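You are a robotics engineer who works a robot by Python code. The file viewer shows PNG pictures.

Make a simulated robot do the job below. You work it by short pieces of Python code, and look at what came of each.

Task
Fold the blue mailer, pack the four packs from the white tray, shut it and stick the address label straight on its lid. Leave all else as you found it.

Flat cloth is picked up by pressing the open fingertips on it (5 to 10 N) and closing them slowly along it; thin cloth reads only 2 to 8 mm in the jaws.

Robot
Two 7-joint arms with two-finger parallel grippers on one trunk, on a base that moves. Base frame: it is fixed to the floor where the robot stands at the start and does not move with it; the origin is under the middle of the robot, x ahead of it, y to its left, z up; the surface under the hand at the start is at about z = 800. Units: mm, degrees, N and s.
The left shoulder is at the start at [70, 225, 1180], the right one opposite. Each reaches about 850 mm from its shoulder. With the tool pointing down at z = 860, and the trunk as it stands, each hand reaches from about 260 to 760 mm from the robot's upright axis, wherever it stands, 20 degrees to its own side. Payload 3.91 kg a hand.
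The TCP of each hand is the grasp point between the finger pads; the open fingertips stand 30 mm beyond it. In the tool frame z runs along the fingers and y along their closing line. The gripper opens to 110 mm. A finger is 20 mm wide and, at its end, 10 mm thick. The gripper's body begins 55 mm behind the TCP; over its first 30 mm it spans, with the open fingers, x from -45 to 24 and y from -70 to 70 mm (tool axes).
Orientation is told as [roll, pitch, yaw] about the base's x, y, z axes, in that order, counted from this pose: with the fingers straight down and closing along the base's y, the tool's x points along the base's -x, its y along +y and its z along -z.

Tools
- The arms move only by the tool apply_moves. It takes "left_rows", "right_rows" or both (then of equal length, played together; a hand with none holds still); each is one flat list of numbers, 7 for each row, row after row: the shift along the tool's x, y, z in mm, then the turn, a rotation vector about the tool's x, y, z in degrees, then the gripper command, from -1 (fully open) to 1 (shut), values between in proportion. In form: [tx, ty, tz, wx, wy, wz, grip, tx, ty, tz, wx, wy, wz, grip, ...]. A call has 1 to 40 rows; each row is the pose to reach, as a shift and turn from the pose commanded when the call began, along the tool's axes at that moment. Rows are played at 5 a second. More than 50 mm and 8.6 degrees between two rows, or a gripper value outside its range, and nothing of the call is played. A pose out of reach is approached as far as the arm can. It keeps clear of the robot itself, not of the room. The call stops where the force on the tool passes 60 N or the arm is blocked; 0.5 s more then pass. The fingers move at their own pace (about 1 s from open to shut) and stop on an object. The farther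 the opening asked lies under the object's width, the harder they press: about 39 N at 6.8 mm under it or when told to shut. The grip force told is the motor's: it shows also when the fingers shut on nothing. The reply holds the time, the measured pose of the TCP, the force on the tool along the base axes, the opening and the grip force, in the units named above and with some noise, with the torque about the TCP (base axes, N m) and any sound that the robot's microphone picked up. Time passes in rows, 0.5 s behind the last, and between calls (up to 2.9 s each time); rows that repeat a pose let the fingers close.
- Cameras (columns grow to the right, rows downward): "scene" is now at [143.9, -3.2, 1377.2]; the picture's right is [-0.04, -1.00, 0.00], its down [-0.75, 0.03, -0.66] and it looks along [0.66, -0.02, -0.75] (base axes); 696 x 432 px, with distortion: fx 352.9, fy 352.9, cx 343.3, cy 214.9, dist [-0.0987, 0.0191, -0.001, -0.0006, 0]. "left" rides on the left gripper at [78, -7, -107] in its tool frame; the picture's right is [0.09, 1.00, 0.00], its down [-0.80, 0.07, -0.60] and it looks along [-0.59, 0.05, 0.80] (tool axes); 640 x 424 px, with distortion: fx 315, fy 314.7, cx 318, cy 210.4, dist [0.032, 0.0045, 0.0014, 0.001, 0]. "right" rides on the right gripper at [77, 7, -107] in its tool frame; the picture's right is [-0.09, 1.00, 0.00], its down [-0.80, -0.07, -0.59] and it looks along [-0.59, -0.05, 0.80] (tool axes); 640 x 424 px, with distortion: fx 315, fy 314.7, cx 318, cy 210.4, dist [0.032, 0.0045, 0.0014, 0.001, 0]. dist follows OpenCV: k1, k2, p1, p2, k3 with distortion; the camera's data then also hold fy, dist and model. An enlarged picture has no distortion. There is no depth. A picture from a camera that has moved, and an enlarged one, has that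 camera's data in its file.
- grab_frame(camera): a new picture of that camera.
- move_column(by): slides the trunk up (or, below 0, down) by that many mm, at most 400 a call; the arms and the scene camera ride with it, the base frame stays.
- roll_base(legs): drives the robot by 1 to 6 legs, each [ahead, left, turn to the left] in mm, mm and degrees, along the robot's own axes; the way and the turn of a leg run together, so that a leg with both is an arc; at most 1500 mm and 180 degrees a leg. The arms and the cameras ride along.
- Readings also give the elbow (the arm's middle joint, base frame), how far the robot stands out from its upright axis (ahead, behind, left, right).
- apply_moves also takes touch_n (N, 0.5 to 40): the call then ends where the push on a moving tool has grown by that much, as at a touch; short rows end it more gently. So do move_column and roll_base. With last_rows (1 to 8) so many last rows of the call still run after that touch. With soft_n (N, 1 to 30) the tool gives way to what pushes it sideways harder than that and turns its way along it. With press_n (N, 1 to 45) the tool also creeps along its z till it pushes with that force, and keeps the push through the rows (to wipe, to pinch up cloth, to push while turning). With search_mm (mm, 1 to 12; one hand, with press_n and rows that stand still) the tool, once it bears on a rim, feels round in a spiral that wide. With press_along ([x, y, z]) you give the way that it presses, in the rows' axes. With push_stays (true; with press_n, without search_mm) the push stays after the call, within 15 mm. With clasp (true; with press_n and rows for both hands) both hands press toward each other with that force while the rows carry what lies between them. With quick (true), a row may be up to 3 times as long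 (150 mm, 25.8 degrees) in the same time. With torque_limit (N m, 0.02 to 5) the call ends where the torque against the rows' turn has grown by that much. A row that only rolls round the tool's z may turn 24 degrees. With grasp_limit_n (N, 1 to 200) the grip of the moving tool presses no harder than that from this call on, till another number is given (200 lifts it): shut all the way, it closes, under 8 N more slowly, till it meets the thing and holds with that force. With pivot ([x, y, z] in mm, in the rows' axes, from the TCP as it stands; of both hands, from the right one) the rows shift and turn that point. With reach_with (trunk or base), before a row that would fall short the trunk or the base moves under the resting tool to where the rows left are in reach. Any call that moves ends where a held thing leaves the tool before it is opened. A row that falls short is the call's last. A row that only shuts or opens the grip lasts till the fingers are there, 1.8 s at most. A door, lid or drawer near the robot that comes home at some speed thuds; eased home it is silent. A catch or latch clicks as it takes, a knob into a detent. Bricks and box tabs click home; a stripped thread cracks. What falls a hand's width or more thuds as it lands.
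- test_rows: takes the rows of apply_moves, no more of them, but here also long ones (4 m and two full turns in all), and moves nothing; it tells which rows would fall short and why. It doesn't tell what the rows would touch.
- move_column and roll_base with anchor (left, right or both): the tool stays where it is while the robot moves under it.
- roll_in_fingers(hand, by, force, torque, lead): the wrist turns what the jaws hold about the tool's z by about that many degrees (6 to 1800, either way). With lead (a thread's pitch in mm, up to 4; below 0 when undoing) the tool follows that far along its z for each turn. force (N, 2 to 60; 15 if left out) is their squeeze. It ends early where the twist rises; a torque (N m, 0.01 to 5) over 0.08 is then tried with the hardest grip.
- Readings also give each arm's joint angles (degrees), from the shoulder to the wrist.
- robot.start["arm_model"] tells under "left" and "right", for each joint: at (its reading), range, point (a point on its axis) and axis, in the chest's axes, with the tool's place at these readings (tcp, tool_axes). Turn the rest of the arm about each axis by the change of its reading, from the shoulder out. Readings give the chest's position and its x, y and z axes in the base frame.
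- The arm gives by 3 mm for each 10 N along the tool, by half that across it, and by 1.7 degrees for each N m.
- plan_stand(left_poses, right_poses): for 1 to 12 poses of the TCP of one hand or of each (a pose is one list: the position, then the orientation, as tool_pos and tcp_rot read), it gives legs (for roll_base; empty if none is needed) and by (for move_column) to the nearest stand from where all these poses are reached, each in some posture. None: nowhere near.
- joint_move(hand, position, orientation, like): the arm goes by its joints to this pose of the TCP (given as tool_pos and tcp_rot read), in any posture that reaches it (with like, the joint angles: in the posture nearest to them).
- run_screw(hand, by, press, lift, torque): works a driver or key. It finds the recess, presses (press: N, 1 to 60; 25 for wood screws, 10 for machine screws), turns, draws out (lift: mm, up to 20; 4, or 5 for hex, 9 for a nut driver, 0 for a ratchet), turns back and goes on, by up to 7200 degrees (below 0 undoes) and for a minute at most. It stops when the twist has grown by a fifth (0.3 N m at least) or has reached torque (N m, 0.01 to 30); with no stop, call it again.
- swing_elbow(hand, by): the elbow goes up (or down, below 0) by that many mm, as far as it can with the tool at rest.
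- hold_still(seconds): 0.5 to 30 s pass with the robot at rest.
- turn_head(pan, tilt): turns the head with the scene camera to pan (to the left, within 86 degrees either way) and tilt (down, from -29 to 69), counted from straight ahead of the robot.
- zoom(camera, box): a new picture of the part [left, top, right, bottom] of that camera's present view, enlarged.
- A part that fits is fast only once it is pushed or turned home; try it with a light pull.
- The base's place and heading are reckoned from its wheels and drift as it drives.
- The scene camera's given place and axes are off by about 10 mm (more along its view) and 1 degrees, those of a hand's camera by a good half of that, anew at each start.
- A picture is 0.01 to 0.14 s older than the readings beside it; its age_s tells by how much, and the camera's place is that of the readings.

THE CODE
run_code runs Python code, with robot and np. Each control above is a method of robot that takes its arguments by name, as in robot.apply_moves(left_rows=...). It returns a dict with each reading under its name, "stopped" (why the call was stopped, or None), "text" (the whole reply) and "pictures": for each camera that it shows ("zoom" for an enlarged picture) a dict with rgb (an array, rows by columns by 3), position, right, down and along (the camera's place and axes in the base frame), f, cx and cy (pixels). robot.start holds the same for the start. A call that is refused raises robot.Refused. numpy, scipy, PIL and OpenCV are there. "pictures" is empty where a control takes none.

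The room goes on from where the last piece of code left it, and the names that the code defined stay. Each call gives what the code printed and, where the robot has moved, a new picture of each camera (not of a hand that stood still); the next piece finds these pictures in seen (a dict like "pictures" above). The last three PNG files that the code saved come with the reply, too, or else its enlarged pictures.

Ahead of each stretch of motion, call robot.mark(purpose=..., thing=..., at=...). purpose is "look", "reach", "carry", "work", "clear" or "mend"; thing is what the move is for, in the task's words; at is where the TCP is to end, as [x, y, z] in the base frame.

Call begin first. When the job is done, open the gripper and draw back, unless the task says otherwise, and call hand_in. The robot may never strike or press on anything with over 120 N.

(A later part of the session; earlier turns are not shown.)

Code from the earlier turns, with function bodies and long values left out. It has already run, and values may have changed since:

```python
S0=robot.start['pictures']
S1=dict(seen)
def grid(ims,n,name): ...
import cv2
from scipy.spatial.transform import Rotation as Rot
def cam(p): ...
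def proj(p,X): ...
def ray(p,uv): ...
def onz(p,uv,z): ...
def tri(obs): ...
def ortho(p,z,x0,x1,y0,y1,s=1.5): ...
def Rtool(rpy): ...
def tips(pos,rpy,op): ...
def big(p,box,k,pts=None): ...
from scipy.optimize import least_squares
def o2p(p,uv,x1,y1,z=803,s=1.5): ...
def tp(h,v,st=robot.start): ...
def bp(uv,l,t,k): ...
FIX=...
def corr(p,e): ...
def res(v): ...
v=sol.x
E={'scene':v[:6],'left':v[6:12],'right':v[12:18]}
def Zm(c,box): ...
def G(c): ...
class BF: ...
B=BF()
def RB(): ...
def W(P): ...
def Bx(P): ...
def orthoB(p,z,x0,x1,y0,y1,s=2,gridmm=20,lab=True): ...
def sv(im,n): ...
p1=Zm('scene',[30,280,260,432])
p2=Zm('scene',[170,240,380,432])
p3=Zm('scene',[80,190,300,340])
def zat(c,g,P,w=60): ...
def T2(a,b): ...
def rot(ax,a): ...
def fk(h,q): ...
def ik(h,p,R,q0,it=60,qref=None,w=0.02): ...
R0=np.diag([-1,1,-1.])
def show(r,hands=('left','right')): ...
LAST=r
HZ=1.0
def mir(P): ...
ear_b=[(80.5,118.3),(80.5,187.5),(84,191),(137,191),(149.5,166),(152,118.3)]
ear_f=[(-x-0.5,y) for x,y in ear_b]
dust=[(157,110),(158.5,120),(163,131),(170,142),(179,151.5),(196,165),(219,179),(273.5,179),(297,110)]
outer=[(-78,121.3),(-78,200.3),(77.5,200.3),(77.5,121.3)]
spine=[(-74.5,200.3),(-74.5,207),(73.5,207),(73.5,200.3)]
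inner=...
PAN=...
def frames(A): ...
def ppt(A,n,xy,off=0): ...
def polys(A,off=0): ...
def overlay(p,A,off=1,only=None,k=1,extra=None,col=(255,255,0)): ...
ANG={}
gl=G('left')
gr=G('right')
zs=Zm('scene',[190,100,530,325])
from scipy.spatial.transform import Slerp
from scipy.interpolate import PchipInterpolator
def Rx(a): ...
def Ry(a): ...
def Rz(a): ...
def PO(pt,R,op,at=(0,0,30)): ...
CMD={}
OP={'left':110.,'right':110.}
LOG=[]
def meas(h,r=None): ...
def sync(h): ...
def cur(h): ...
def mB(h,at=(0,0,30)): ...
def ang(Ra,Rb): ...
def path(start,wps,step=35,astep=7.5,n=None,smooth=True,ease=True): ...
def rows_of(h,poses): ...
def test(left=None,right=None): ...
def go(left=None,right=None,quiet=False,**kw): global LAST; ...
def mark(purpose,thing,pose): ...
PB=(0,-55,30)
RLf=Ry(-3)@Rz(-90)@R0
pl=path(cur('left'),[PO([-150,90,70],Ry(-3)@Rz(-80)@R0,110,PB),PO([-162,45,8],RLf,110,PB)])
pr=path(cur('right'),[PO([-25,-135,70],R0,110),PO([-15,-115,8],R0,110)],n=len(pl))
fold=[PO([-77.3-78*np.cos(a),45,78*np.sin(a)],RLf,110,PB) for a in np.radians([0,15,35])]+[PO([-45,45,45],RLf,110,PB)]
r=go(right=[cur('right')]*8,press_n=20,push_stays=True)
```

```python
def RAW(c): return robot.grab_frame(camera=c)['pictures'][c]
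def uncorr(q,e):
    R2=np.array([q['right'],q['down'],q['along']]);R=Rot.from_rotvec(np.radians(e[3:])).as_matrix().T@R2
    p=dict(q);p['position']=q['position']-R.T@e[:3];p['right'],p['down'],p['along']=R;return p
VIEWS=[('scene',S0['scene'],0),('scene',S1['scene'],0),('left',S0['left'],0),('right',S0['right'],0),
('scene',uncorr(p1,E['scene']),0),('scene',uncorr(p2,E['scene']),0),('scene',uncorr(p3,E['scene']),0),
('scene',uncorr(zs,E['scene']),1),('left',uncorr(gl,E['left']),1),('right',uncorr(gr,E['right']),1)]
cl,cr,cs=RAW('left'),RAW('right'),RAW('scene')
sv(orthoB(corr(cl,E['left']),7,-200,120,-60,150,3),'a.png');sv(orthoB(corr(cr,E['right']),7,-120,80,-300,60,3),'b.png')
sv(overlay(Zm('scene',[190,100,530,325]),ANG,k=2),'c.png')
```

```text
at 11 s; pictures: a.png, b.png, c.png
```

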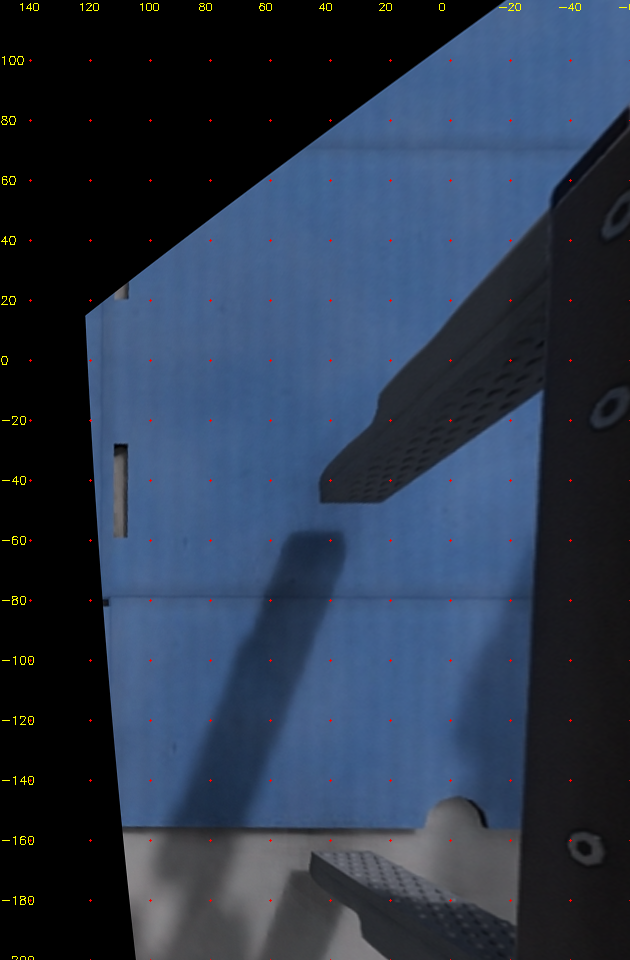

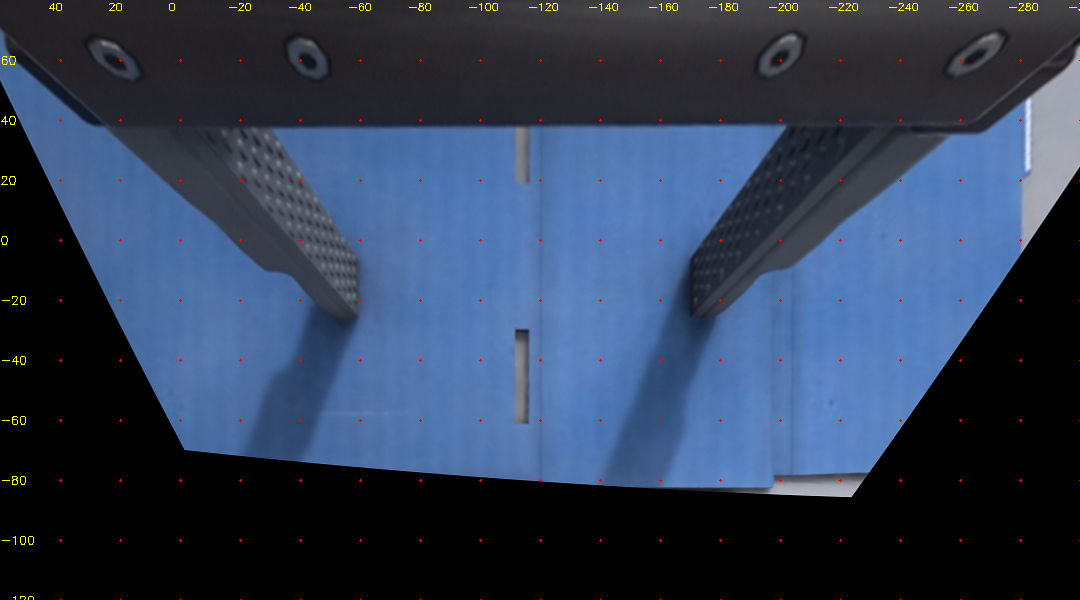

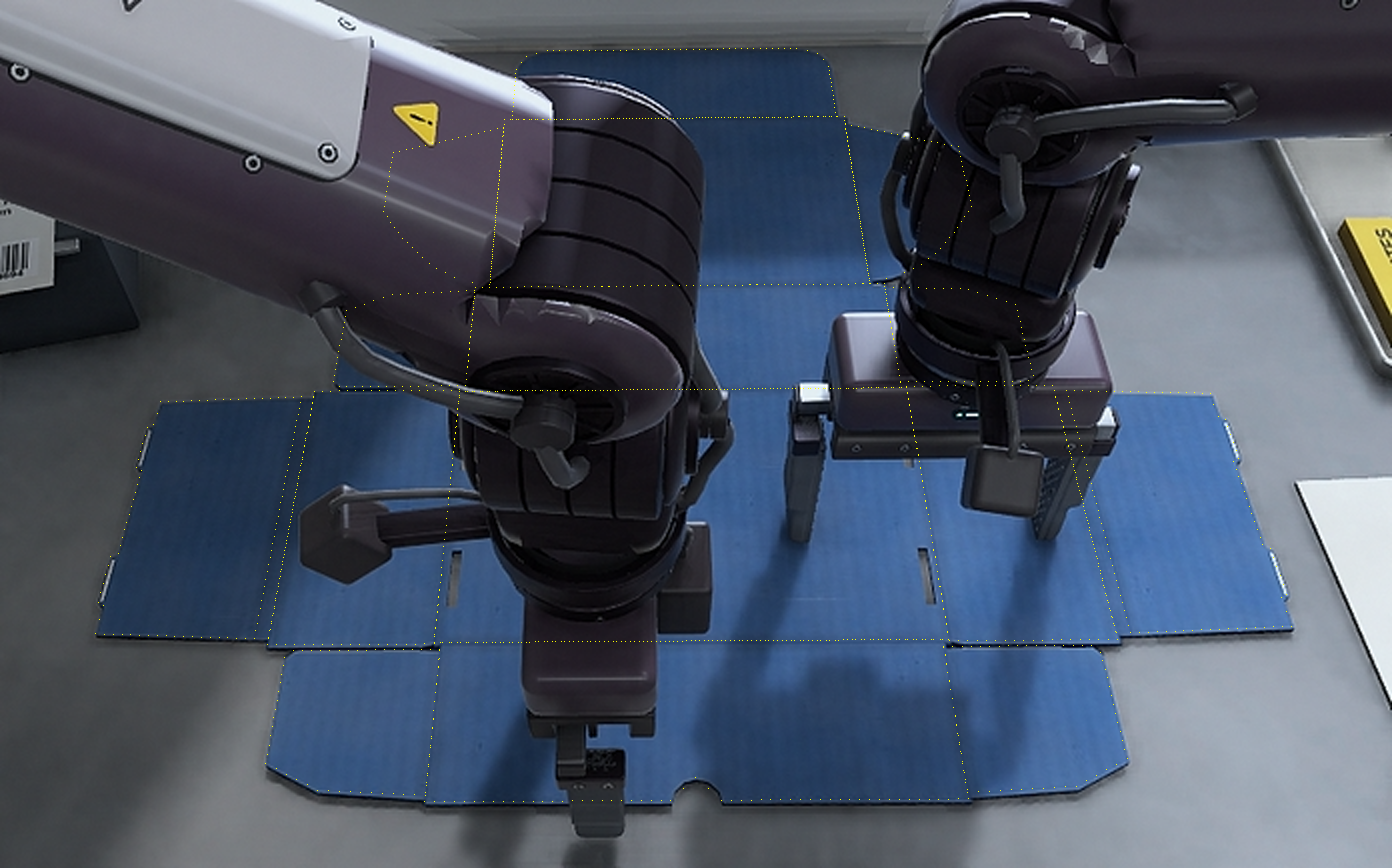

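```python
from scipy.ndimage import map_coordinates
VIEWS+=[('left',cl,2),('right',cr,2),('scene',cs,2)]
segs=[]
def addseg(a,b,n): segs.append((np.array(a,float),np.array(b,float),np.array(n,float)/np.linalg.norm(n)))
for s in(1,-1):
    addseg((-155.5,15*s),(-155.5,115*s),(-1,0))
    addseg((-135,191*s),(-87,191*s),(0,s));addseg((87,191*s),(135,191*s),(0,s))
    addseg((-22,283.3*s),(21,283.3*s),(0,s));addseg((-69,283.3*s),(-59,283.3*s),(0,s));addseg((58,283.3*s),(68,283.3*s),(0,s))
    addseg((-74.3,211*s),(-71.7,280*s),(-1,0));addseg((73.3,211*s),(71,280*s),(1,0))
    addseg((222,179*s),(270,179*s),(0,s));addseg((310,105*s),(355,105*s),(0,s))
    addseg((151.8,122*s),(149.7,163*s),(1,0))
    for c in(-41.3,40.3):
        addseg((c-12,112.5*s),(c+12,112.5*s),(0,s));addseg((c-12,117.5*s),(c+12,117.5*s),(0,-s))
        addseg((c-16,114.8*s),(c-16,115.2*s),(1,0));addseg((c+16,114.8*s),(c+16,115.2*s),(-1,0))
SP=[];SN=[]
for a,b,n in segs:
    for t in np.linspace(0,1,max(2,int(np.linalg.norm(b-a)/10))): SP.append(a+t*(b-a));SN.append(n)
SP=np.array(SP);SN=np.array(SN)
def blue(rgb):
    f=rgb.astype(float);return (f[...,2]-f[...,0])
BL=[blue(p['rgb']) for c,p,k in VIEWS]
def unpack(v): return {'scene':v[:6],'left':v[6:12],'right':v[12:18]},v[18],v[19],v[20:29].reshape(3,3)
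def Wm(xy,z,sc,po):
    R=Rz(po[2])[:2,:2];return np.c_[(xy*sc)@R.T+po[:2],np.full(len(xy),z)]
def find(v,rng,which):
    Ee,z,sc,po=unpack(v);out=[]
    ts=np.arange(-rng,rng+.01,.2)
    for vi in which:
        c,p,k=VIEWS[vi];q=corr(p,Ee[c]);H,Wd=BL[vi].shape
        XY=(SP[:,None,:]+ts[None,:,None]*SN[:,None,:]).reshape(-1,2)
        uv=proj(q,Wm(XY,z,sc,po[k])).reshape(len(SP),len(ts),2)
        ok=(uv[...,0]>2).all(1)&(uv[...,0]<Wd-3).all(1)&(uv[...,1]>2).all(1)&(uv[...,1]<H-3).all(1)
        pr=map_coordinates(BL[vi],[uv[...,1],uv[...,0]],order=1)
        I=[];U=[]
        for i in np.where(ok)[0]:
            a=pr[i,:3].mean();b=pr[i].min()
            if a<25 or b>0.5*a: continue
            j=np.argmax(pr[i]<(a+max(b,0))/2)
            if 2<j<len(ts)-2: I.append(i);U.append((uv[i,j]+uv[i,j-1])/2)
        out.append((vi,np.array(I,int),np.array(U)))
    return out
def res2(v,obs):
    Ee,z,sc,po=unpack(v);r=[]
    for vi,I,U in obs:
        if len(I)==0:continue
        c,p,k=VIEWS[vi];X=onz(corr(p,Ee[c]),U,z)[:,:2]
        xy=(X-po[k][:2])@Rz(po[k][2])[:2,:2]/sc
        r+=list(((xy-SP[I])*SN[I]).sum(1)/1.2)
    for c,p,Xw,uv in FIX: r+=list((proj(corr(p,Ee[c]),Xw)[0]-uv)/(1.5 if c=='scene' else .7))
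    r+=list(v[:6]/[8,8,14,1,1,1])+list(v[6:12]/[4,4,6,.6,.6,.6])+list(v[12:18]/[4,4,6,.6,.6,.6])
    r+=[(z-803.2)/ZS]+list((po[1]-po[2])/[.7,.7,.1])
    return np.array(r)
v2=np.r_[v[:18],798,1,*[B.c[0],B.c[1],B.th]*3]
for ZS,rng in((10,4.5),(10,3.5),(10,3),(0.3,3),(0.3,3)):
    obs=find(v2,rng,range(len(VIEWS)))
    so=least_squares(res2,v2,args=(obs,),loss='soft_l1');v2=so.x
    Ee,z,sc,po=unpack(v2)
    print([len(o[1]) for o in obs],round(so.cost,1),Ee,round(z,2),round(sc,4),np.round(po,2).tolist())
```

```text
[114, 114, 46, 75, 71, 89, 51, 132, 74, 52, 12, 16, 91] 88.9 {'scene': array([-6.5, 10. , 24.7,  0.6,  0.9, -0. ]), 'left': array([ 0.9,  2.4, -8.4, -0.7,  0.1,  0.1]), 'right': array([-2.9,  4.3,  4.4, -0.4, -0.5,  1. ])} 800.5 0.9948 [[590.02, -153.07, -16.12], [588.96, -153.7, -16.23], [589.65, -153.67, -16.17]]
[106, 110, 46, 76, 71, 89, 51, 132, 75, 54, 14, 16, 89] 76.9 {'scene': array([-6.5,  9.8, 24.8,  0.6,  0.8, -0.1]), 'left': array([ 0.6,  2.6, -9.2, -0.7,  0.1,  0.1]), 'right': array([-2.9,  4.3,  4.2, -0.4, -0.5,  1. ])} 800.95 0.9939 [[589.6, -153.05, -16.15], [588.48, -153.71, -16.25], [589.12, -153.73, -16.22]]
[97, 102, 44, 75, 71, 89, 52, 132, 75, 54, 19, 16, 86] 70.3 {'scene': array([-6.7,  9.6, 24.6,  0.6,  0.8, -0.1]), 'left': array([ 0.4,  2.4, -9.3, -0.7,  0.1,  0.1]), 'right': array([-2.9,  4.3,  3.9, -0.4, -0.5,  1. ])} 801.37 0.9937 [[589.59, -153.21, -16.18], [588.47, -153.84, -16.28], [589.07, -153.86, -16.26]]
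[97, 101, 44, 75, 71, 89, 52, 132, 75, 54, 19, 16, 85] 71.3 {'scene': array([-6.9,  9.3, 24.1,  0.6,  0.8, -0.1]), 'left': array([ -0.1,   2.6, -10.6,  -0.6,   0.1,   0. ]), 'right': array([-3.3,  4.5,  2.9, -0.4, -0.6,  0.9])} 802.96 0.9922 [[588.85, -153.19, -16.22], [587.87, -153.81, -16.32], [588.43, -153.8, -16.3]]
[97, 101, 44, 75, 71, 89, 52, 132, 75, 54, 22, 16, 86] 71.7 {'scene': array([-6.9,  9.1, 24.1,  0.6,  0.8, -0.1]), 'left': array([ -0.1,   2.4, -10.5,  -0.6,   0.1,   0. ]), 'right': array([-3.3,  4.5,  2.8, -0.4, -0.5,  0.9])} 803.02 0.9923 [[588.96, -153.28, -16.23], [587.97, -153.9, -16.33], [588.52, -153.88, -16.32]]
at 11 s; pictures: none, as the robot has not moved
```

```python
E=Ee;SC=sc
B.c=np.array([po[2][0],po[2][1],801.1]);B.th=po[2][2]
PAN={n:(a,None if b is None else (b[0]*SC,b[1]*SC),c,[(x*SC,y*SC) for x,y in d]) for n,(a,b,c,d) in PAN.items()}
print({n:np.round(PAN[n][1],1).tolist() for n in PAN if PAN[n][1]})
print('pad',mB('left',PB))
mark("reach","blue mailer's front wall",PO([-154.3,45,0.4],RLf,110,PB))
p0=mB('left',PB)
r=go(path(cur('left'),[PO([-157.5,45,2.5],RLf,110,PB)],step=6)+path(PO([-157.5,45,2.5],RLf,110,PB),[PO([-157.5,45,-2],RLf,110,PB)],step=1.2,ease=False),touch_n=2)
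print('pad',mB('left',PB))
```

```text
{'F': [-76.7, 0.0], 'K': [75.9, 0.0], 'lid': [153.3, 0.0], 'tuck': [302.2, 0.0], 'eFL': [0.0, 117.4], 'eKL': [0.0, 117.4], 'dL': [0.0, 109.2], 'oL': [0.0, 120.4], 'sL': [0.0, 198.8], 'iL': [0.0, 205.4], 'eFR': [0.0, -117.4], 'eKR': [0.0, -117.4], 'dR': [0.0, -109.2], 'oR': [0.0, -120.4], 'sR': [0.0, -198.8], 'iR': [0.0, -205.4]}
pad [-161.    42.3    6.2]
t 13.3 stopped: stopped in row 5 (left hand): the force on the tool changed by as much as was asked; the commanded pose now lies on the row's line, as far along as the tool got
l tcp [-105.3   44.6   32.3] tip [-103.8   44.6    2.3] rpyB [  2.9   0.1 -90.2] F [0.5 0.5 1.4] T [0.02, 0.06, 0.03] op 110.0 gf 0.1
   q [109.7, 9.2, -128.0, 106.7, -52.0, 6.3, 94.1] elbow [-159.2  274.   468.3]
  > left joints allow a turn about the tool's z of: [280.0, -90.0]
  > stopped in row 5 (left hand): the force on the tool changed by as much as was asked; the commanded pose now lies on the row's line, as far along as the tool got
pad [-158.7   44.8   -0.4]
at 13 s; pictures: scene, left
```

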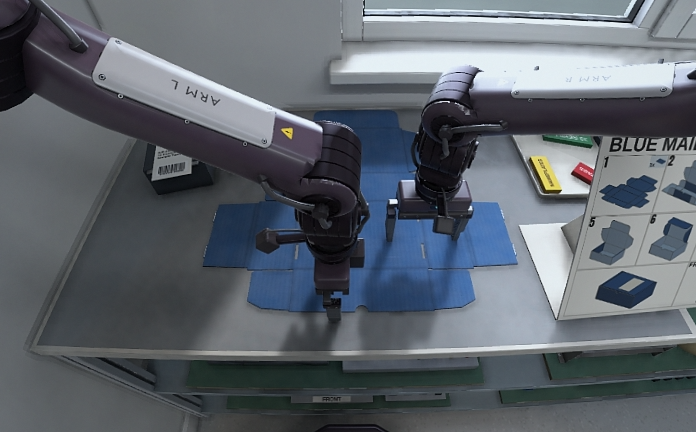

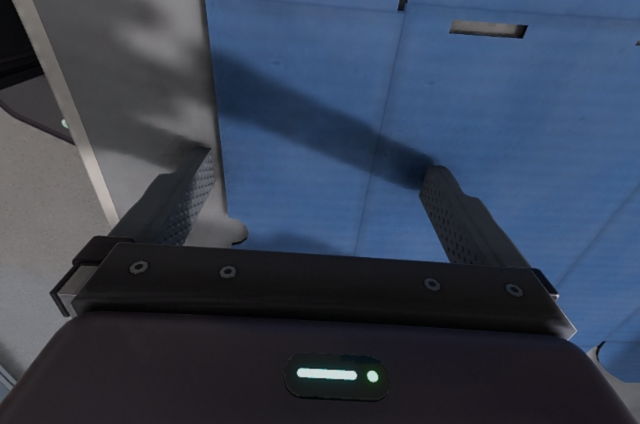

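```python
r=go(path(cur('left'),[PO([-148,45,-0.2],RLf,110,PB)],step=1.5,ease=False),touch_n=5)
print('pad',mB('left',PB));show(r,['right'])
sv(Zm('left',[150,90,310,250])['rgb'],'a.png')
```

```text
t 15.2 stopped: stopped in row 7 (left hand): the force on the tool changed by as much as was asked; the commanded pose now lies on the row's line, as far along as the tool got
l tcp [-98.5  43.2  31.3] tip [-97.1  43.3   1.3] rpyB [  2.7   0.1 -90.4] F [ 0.2 -0.6  0.8] T [0.03, 0.07, -0.02] op 110.0 gf 0.1
   q [109.5, 9.1, -128.1, 105.4, -52.1, 7.2, 93.0] elbow [-162.2  271.   468.6]
  > left joints allow a turn about the tool's z of: [280.0, -90.0]
  > stopped in row 7 (left hand): the force on the tool changed by as much as was asked; the commanded pose now lies on the row's line, as far along as the tool got
pad [-152.1   43.7   -1.3]
t 15.2 stopped: stopped in row 7 (left hand): the force on the tool changed by as much as was asked; the commanded pose now lies on the row's line, as far along as the tool got
r tcp [ -10.4 -114.4   31.2] tip [ -10.3 -114.4    1.2] rpyB [ 0.  -0.1  0. ] F [-3.9 -2.  19. ] T [-0.02, 0.13, -0.07] op 110.0 gf 0.1
   q [99.5, 25.2, -119.6, 89.3, -64.5, 8.8, 153.6] elbow [-171.6 -322.4  414.8]
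  > left joints allow a turn about the tool's z of: [280.0, -90.0]
  > stopped in row 7 (left hand): the force on the tool changed by as much as was asked; the commanded pose now lies on the row's line, as far along as the tool got
at 15 s; pictures: scene, left, a.png
```

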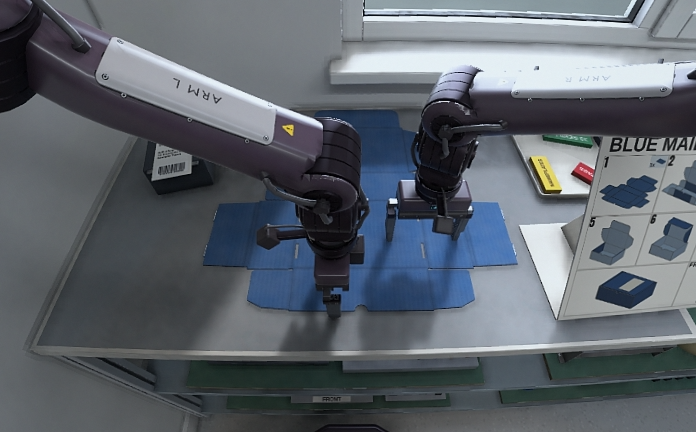

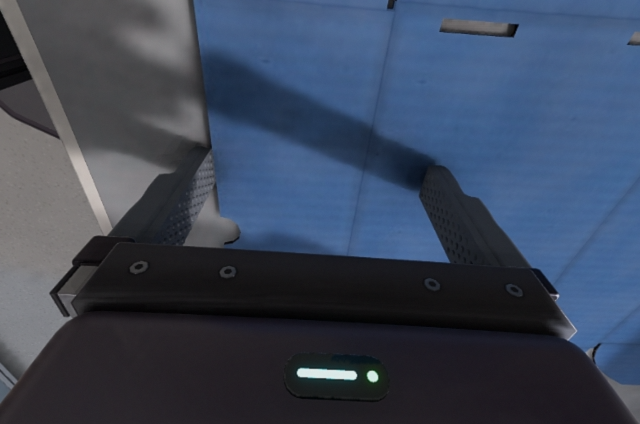

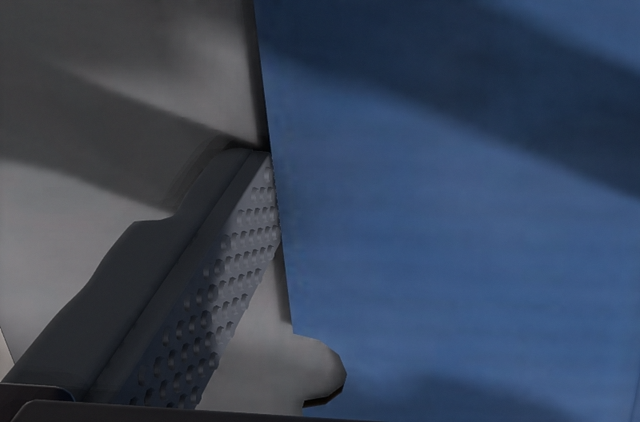

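```python
p0=Bx(CMD['left'][0]+CMD['left'][1]@np.array(PB,float));print(p0)
cx=p0[0]+77.5;rr=75.0
arc=[PO([cx-rr,44.5,p0[2]+0.3],RLf,110,PB)]*2+[PO([cx-rr*np.cos(a),44.5,p0[2]+0.3+rr*np.sin(a)],RLf,110,PB) for a in np.radians([2,5,9,13,18,23,28,33,33,33])]
mark("work","blue mailer's front wall",arc[-1])
r=go(arc);print('pad',mB('left',PB));show(r,['right'])
```

```text
[-152.1   43.7   -1.3]
t 17.7 stopped: None
l tcp [-86.1  45.7  73. ] tip [-84.3  45.5  43.1] rpyB [  3.5  -0.4 -89.6] F [0.2 0.5 0.1] T [0.02, 0.02, 0.02] op 110.0 gf 0.1
   q [114.0, 11.8, -125.1, 106.5, -55.0, 11.0, 92.6] elbow [-171.   286.2  485.5]
  > left joints allow a turn about the tool's z of: [280.0, -90.0]
pad [-139.2   45.1   39.7]
t 17.7 stopped: None
r tcp [ -10.2 -114.3   31.2] tip [ -10.1 -114.3    1.2] rpyB [-0.  -0.2 -0.1] F [-3.2 -2.4 18.3] T [-0.09, 0.09, -0.13] op 110.0 gf 0.0
   q [99.5, 25.2, -119.6, 89.3, -64.5, 8.7, 153.7] elbow [-171.6 -322.4  414.8]
  > left joints allow a turn about the tool's z of: [280.0, -90.0]
at 18 s; pictures: scene, left
```

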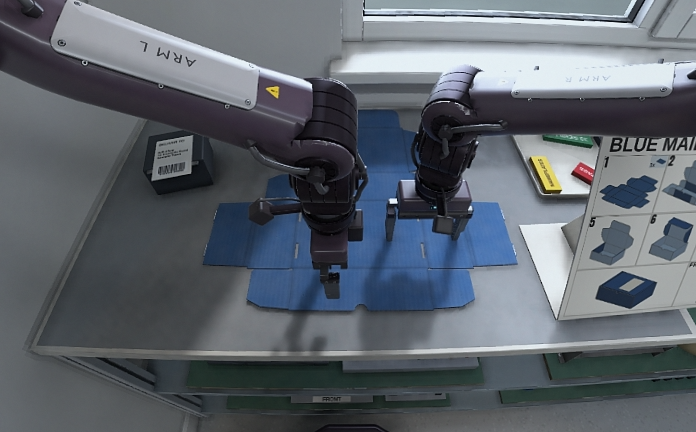

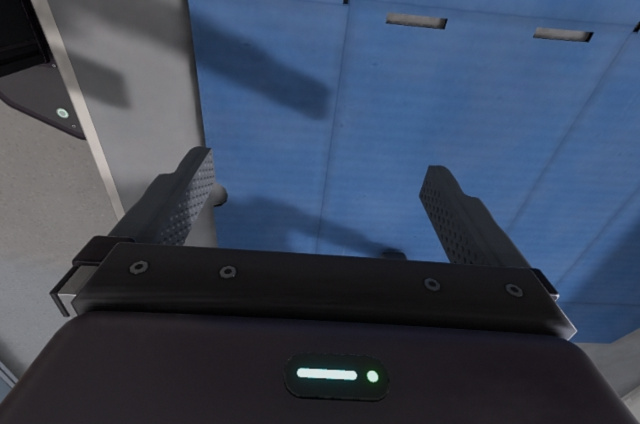

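```python
zs2=Zm('scene',[220,220,500,340])
sv(overlay(zs2,ANG,k=2),'a.png')
gl=G('left');sv(overlay(gl,ANG,k=2),'b.png')
sv(Zm('left',[130,60,330,260])['rgb'],'c.png')
for r in LOG[-4:]: print(r['text'],'\n')
```

```text
time: 10.7
left_tool_pos: [497.1, -82.8, 840.2]
left_tcp_rot: [3.1, 0.0, -106.1]
left_force: [0.2, 0.8, 0.7]
left_mean force: [-0.16, -0.02, 0.21]
left_wrist_torque: [-0.04, -0.03, -0.01]
left_opening: 110.0
left_grip_force: 0.0
left_joint angles: [110.5, 9.3, -127.4, 107.4, -52.5, 6.8, 95.2]
left_elbow: [508.8, 153.6, 1271.8]
right_tool_pos: [545.2, -261.1, 833.2]
right_tcp_rot: [0.1, 0.1, -16.1]
right_force: [-4.6, -1.3, 20.0]
right_mean force: [-3.61, -1.06, 17.31]
right_still pressing with: 20
right_wrist_torque: [-0.03, 0.13, 0.05]
right_opening: 110.0
right_grip_force: 0.0
right_joint angles: [99.5, 25.2, -119.7, 89.3, -64.5, 8.9, 153.4]
right_elbow: [333.2, -415.1, 1215.9]
right joints allow a turn about the tool's z of: [20.0, -340.0]
trunk travel left (down, up): [-675.0, 265.0]
robot x, y, heading: [96.5, 9.0, -16.8]
stands out: [557.0, 265.0, 326.0, 416.0]
chest position: [99.0, 6.4, 1180.3]
chest axes: [[0.9585, -0.2851, -0.0019], [0.2851, 0.9585, 0.0004], [0.0017, -0.0009, 1.0]]
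head pan, tilt: [0.0, 52.1] 

time: 13.3
left_tool_pos: [500.0, -81.5, 833.4]
left_tcp_rot: [2.9, 0.1, -106.5]
left_force: [0.6, 0.3, 1.4]
left_wrist_torque: [0.04, 0.05, 0.03]
left_opening: 110.0
left_grip_force: 0.1
left_joint angles: [109.7, 9.2, -128.0, 106.7, -52.0, 6.3, 94.1]
left_elbow: [512.7, 153.8, 1269.4]
right_tool_pos: [545.2, -261.1, 833.2]
right_tcp_rot: [0.1, 0.1, -16.1]
right_force: [-5.4, -2.0, 18.9]
right_still pressing with: 20
right_wrist_torque: [-0.02, 0.13, 0.01]
right_opening: 110.0
right_grip_force: 0.0
right_joint angles: [99.6, 25.2, -119.7, 89.4, -64.5, 8.9, 153.4]
right_elbow: [333.2, -415.1, 1215.9]
left joints allow a turn about the tool's z of: [280.0, -90.0]
trunk travel left (down, up): [-675.0, 265.0]
robot x, y, heading: [96.5, 9.0, -16.8]
stands out: [557.0, 265.0, 326.0, 416.0]
chest position: [99.0, 6.4, 1180.3]
chest axes: [[0.9585, -0.2851, -0.0019], [0.2851, 0.9585, 0.0004], [0.0017, -0.0009, 1.0]]
head pan, tilt: [0.0, 52.1]
stopped in row 5 (left hand): the force on the tool changed by as much as was asked; the commanded pose now lies on the row's line, as far along as the tool got 

time: 15.2
left_tool_pos: [506.1, -84.7, 832.4]
left_tcp_rot: [2.7, 0.1, -106.7]
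left_force: [0.0, -0.6, 0.8]
left_wrist_torque: [0.05, 0.06, -0.02]
left_opening: 110.0
left_grip_force: 0.1
left_joint angles: [109.5, 9.1, -128.1, 105.4, -52.1, 7.2, 93.0]
left_elbow: [509.0, 151.8, 1269.7]
right_tool_pos: [546.4, -260.8, 832.3]
right_tcp_rot: [0.0, -0.1, -16.3]
right_force: [-4.3, -0.8, 19.0]
right_still pressing with: 20
right_wrist_torque: [0.02, 0.13, -0.07]
right_opening: 110.0
right_grip_force: 0.1
right_joint angles: [99.5, 25.2, -119.6, 89.3, -64.5, 8.8, 153.6]
right_elbow: [333.2, -415.1, 1215.9]
left joints allow a turn about the tool's z of: [280.0, -90.0]
trunk travel left (down, up): [-675.0, 265.0]
robot x, y, heading: [96.5, 9.0, -16.8]
stands out: [557.0, 265.0, 325.0, 416.0]
chest position: [99.3, 6.5, 1180.3]
chest axes: [[0.9585, -0.2851, -0.0021], [0.2851, 0.9585, 0.0003], [0.0019, -0.0009, 1.0]]
head pan, tilt: [0.0, 52.1]
stopped in row 7 (left hand): the force on the tool changed by as much as was asked; the commanded pose now lies on the row's line, as far along as the tool got 

time: 17.7
left_tool_pos: [518.7, -85.8, 874.1]
left_tcp_rot: [3.5, -0.4, -105.9]
left_force: [0.3, 0.4, 0.1]
left_mean force: [0.31, -0.05, -0.02]
left_wrist_torque: [0.02, 0.01, 0.02]
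left_opening: 110.0
left_grip_force: 0.1
left_joint angles: [114.0, 11.8, -125.1, 106.5, -55.0, 11.0, 92.6]
left_elbow: [504.8, 168.8, 1286.6]
right_tool_pos: [546.6, -260.7, 832.3]
right_tcp_rot: [0.0, -0.2, -16.4]
right_force: [-3.7, -1.4, 18.3]
right_mean force: [-3.16, -1.88, 19.07]
right_still pressing with: 20
right_wrist_torque: [-0.06, 0.11, -0.13]
right_opening: 110.0
right_grip_force: 0.0
right_joint angles: [99.5, 25.2, -119.6, 89.3, -64.5, 8.7, 153.7]
right_elbow: [333.2, -415.1, 1215.9]
left joints allow a turn about the tool's z of: [280.0, -90.0]
trunk travel left (down, up): [-675.0, 265.0]
robot x, y, heading: [96.5, 9.0, -16.8]
stands out: [557.0, 265.0, 338.0, 416.0]
chest position: [99.5, 6.5, 1180.3]
chest axes: [[0.9585, -0.2851, -0.0022], [0.2851, 0.9585, 0.0003], [0.0021, -0.0009, 1.0]]
head pan, tilt: [0.0, 52.1]
at 18 s; pictures: a.png, b.png, c.png
```

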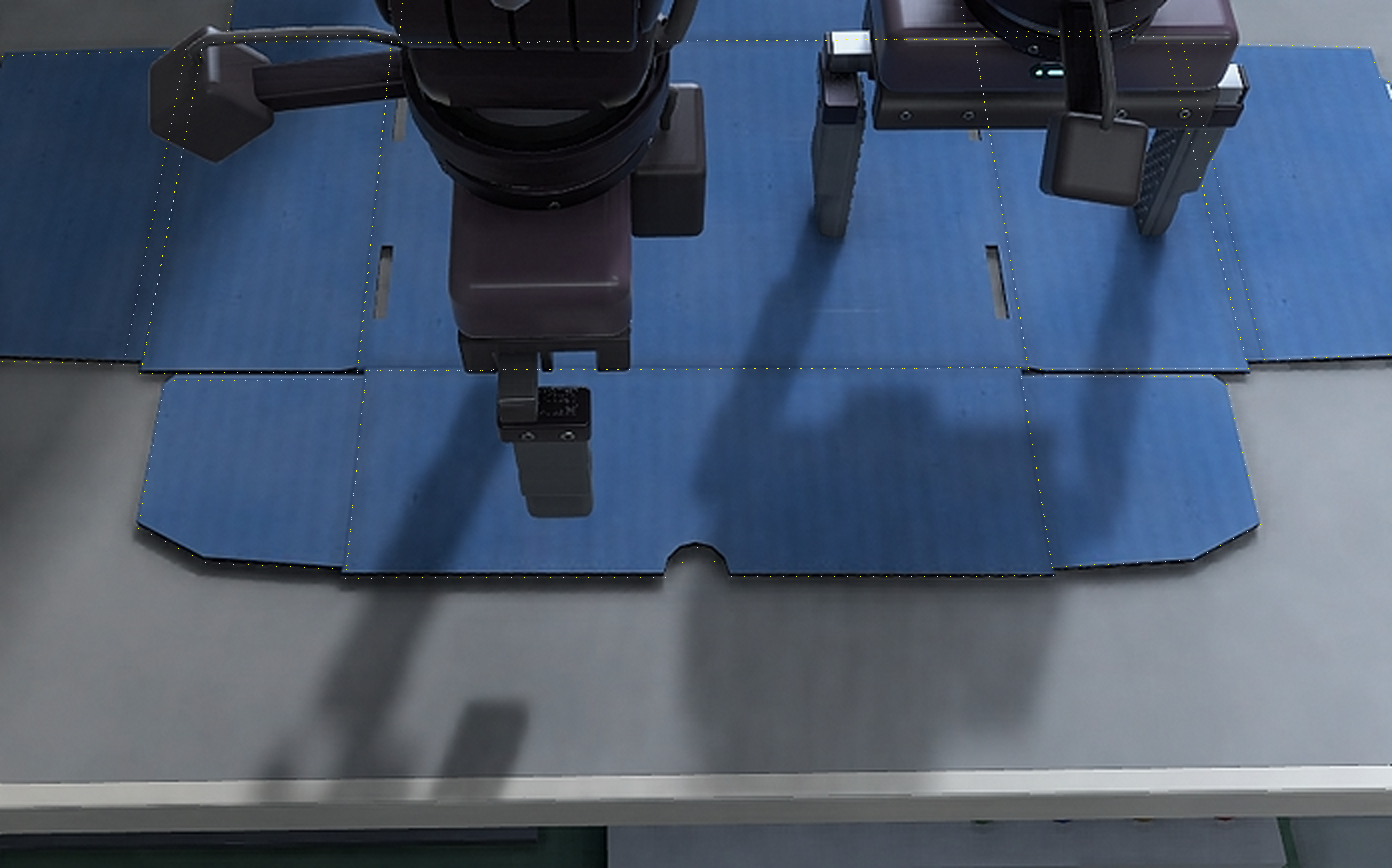

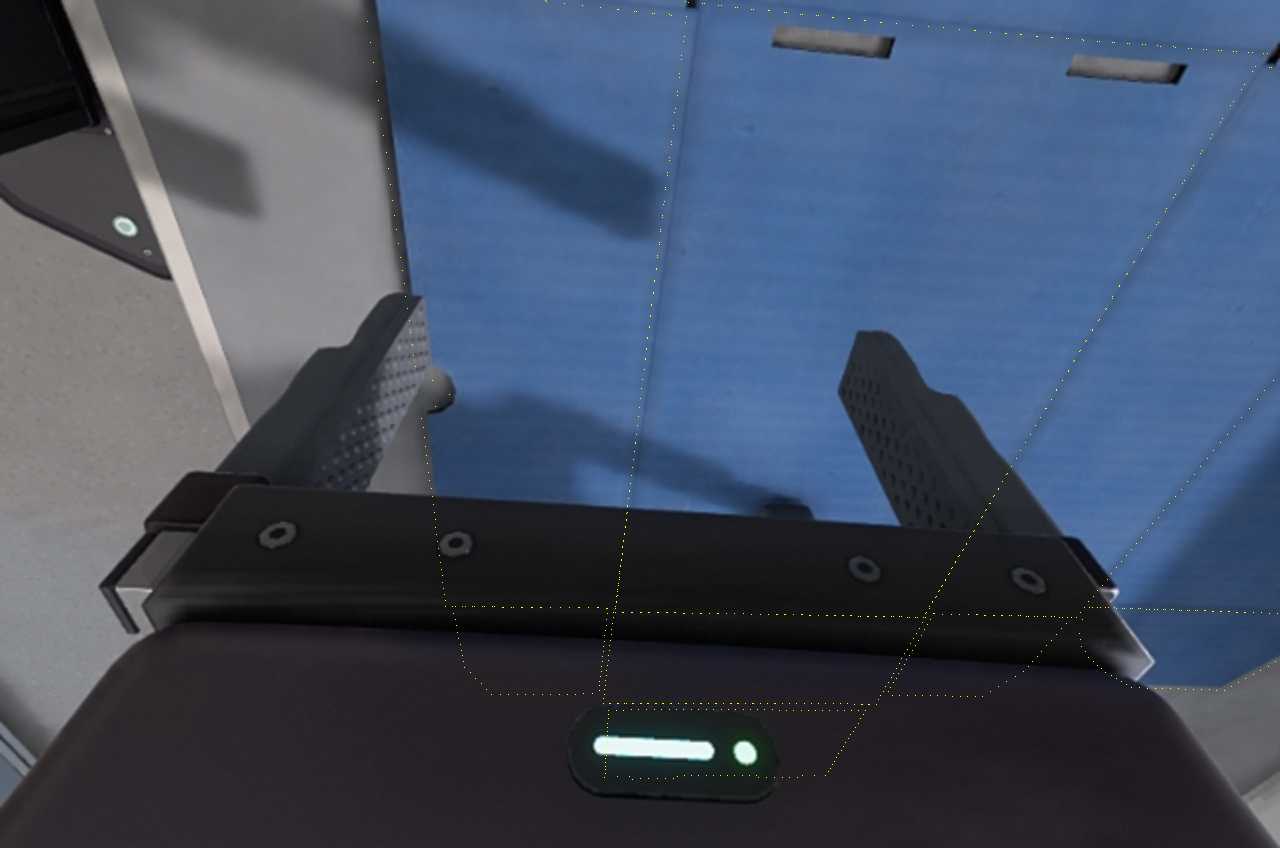

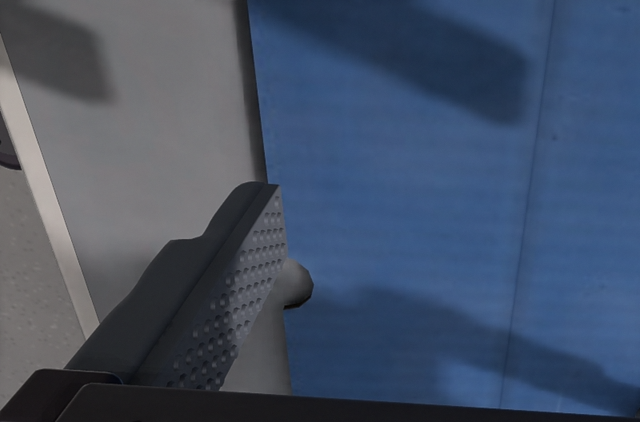

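```python
mark("mend","blue mailer's front wall",PO([-153,45,-1],RLf,110,PB))
r=go(path(cur('left'),[PO([-154,45,18],RLf,110,PB),PO([-156,45,2.5],RLf,110,PB)],step=12)+path(PO([-156,45,2.5],RLf,110,PB),[PO([-156,45,-3],RLf,110,PB)],step=1.5,ease=False),touch_n=2)
print('pad',mB('left',PB))
r=go([cur('left')]*8,press_n=6,press_along=[0,1,0])
print('pad',mB('left',PB),np.array(r['left_mean force'])@RB());show(r,['right'])
sv(Zm('left',[150,90,310,250])['rgb'],'a.png')
```

```text
t 20.7 stopped: stopped in row 8 (left hand): the force on the tool changed by as much as was asked; the commanded pose now lies on the row's line, as far along as the tool got
l tcp [-103.7   46.9   31.7] tip [-101.9   46.9    1.8] rpyB [  3.4  -0.2 -89.5] F [-0.2  0.  -0.1] T [0.03, 0.03, -0.03] op 110.0 gf 0.0
   q [109.3, 10.1, -127.7, 107.0, -52.3, 5.5, 94.1] elbow [-161.3  275.8  467.3]
  > left joints allow a turn about the tool's z of: [280.0, -90.0]
  > stopped in row 8 (left hand): the force on the tool changed by as much as was asked; the commanded pose now lies on the row's line, as far along as the tool got
pad [-156.8   46.3   -1.5]
t 22.4 stopped: None
l tcp [-96.7  47.1  33.9] tip [-95.2  46.9   3.9] rpyB [  3.   -0.4 -89.8] F [-5.1  0.2 -0.8] T [0.01, 0.12, -0.06] op 110.0 gf 0.6
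   q [109.1, 10.0, -127.8, 105.5, -52.3, 6.6, 92.8] elbow [-158.5  275.5  464.8]
  > left joints allow a turn about the tool's z of: [270.0, -90.0]
pad [-150.1   46.7    1.1] [-2.5  0.1 -0.2]
t 22.4 stopped: None
r tcp [  -9.  -112.6   31.4] tip [  -8.8 -112.6    1.4] rpyB [ 0.  -0.2 -0.3] F [-1.7 -2.9 20.6] T [-0.07, 0.07, -0.24] op 110.0 gf 0.1
   q [99.4, 25.1, -119.6, 89.1, -64.4, 8.6, 153.8] elbow [-170.2 -323.   414.3]
  > left joints allow a turn about the tool's z of: [270.0, -90.0]
at 22 s; pictures: scene, left, a.png
```

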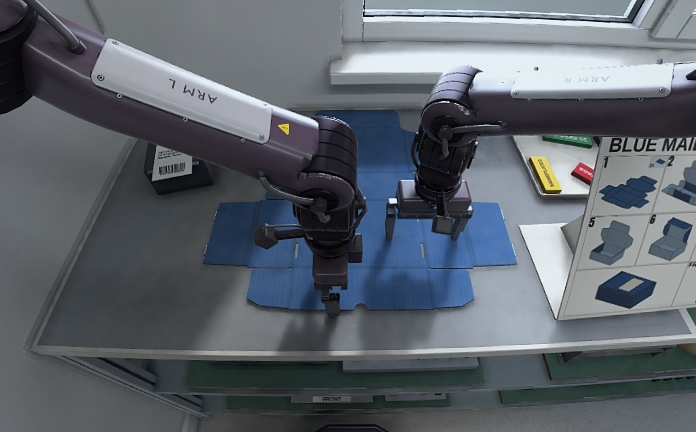

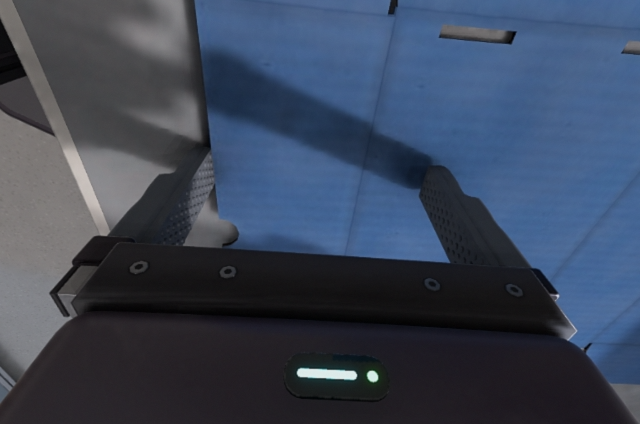

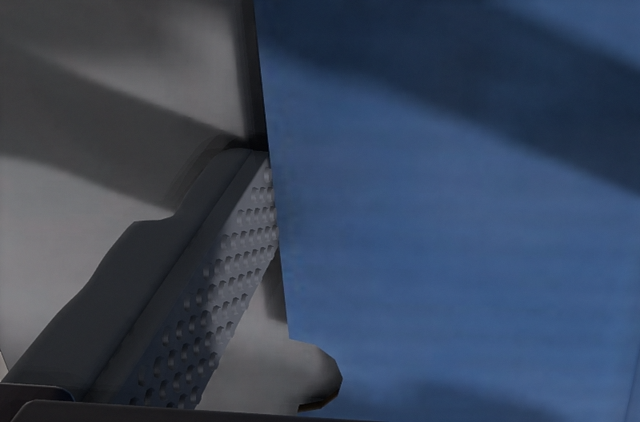

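```python
c=cur('left')
arc=[(c[0]+np.array([77*(np.cos(np.radians(2))-np.cos(a)),0,77*(np.sin(a)-np.sin(np.radians(2)))]),c[1],110) for a in np.radians([3.5,5.5,8,11,14,18,22,26,30,34,34,34])]
mark("work","blue mailer's front wall",arc[-1])
r=go(arc,press_n=5,press_along=[0,1,0]);print('pad',mB('left',PB),np.array(r['left_mean force'])@RB());show(r,['right'])
```

```text
t 25.1 stopped: None
l tcp [-74.6  46.7  74.4] tip [-72.9  46.5  44.5] rpyB [  3.3  -0.4 -89.6] F [0.5 0.4 0.2] T [-0.03, -0.02, 0.03] op 110.0 gf 0.1
   q [113.4, 11.7, -125.0, 104.2, -55.5, 11.7, 90.8] elbow [-168.5  283.7  487.2]
  > left joints allow a turn about the tool's z of: [270.0, -90.0]
pad [-127.8   46.1   41.3] [ 0.1 -0.3  0.1]
t 25.1 stopped: None
r tcp [  -9.5 -114.8   31.7] tip [  -9.4 -114.8    1.7] rpyB [ 0.  -0.2 -0.5] F [-1.3 -2.3 20.7] T [-0.13, 0.08, -0.36] op 110.0 gf 0.0
   q [99.4, 25.2, -119.6, 89.2, -64.4, 8.5, 154.1] elbow [-173.6 -322.9  415.2]
  > left joints allow a turn about the tool's z of: [270.0, -90.0]
at 25 s; pictures: scene, left
```

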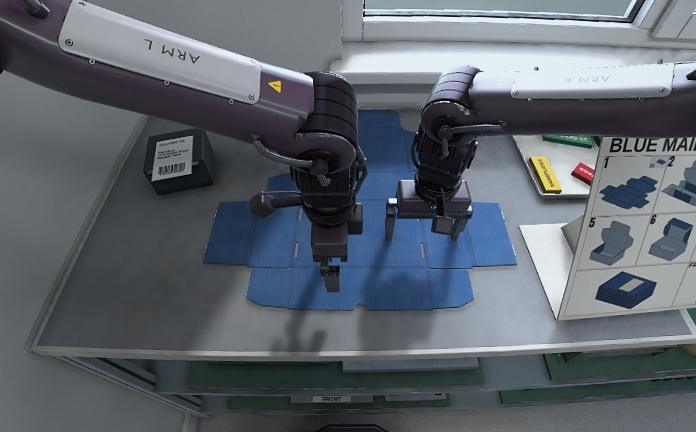

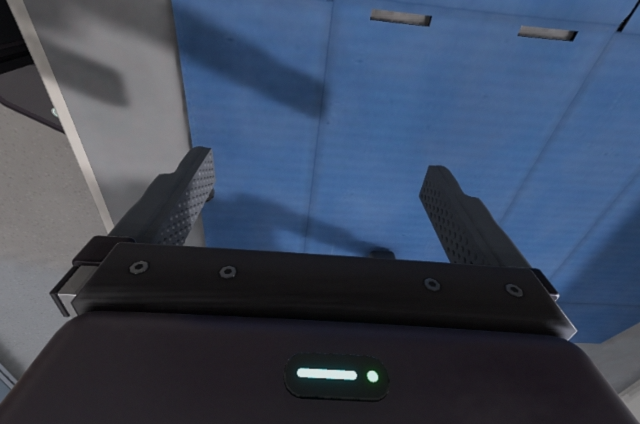

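```python
zs3=Zm('scene',[220,220,500,340])
sv(overlay(zs3,ANG,k=2),'a.png')
gl=G('left');sv(overlay(gl,ANG,k=2),'b.png')
a=Zm('scene',[400,260,490,325]);b=Zm('scene',[235,260,325,325])
grid([b['rgb'],a['rgb']],2,'c.png')
```

```text
at 25 s; pictures: a.png, b.png, c.png
```

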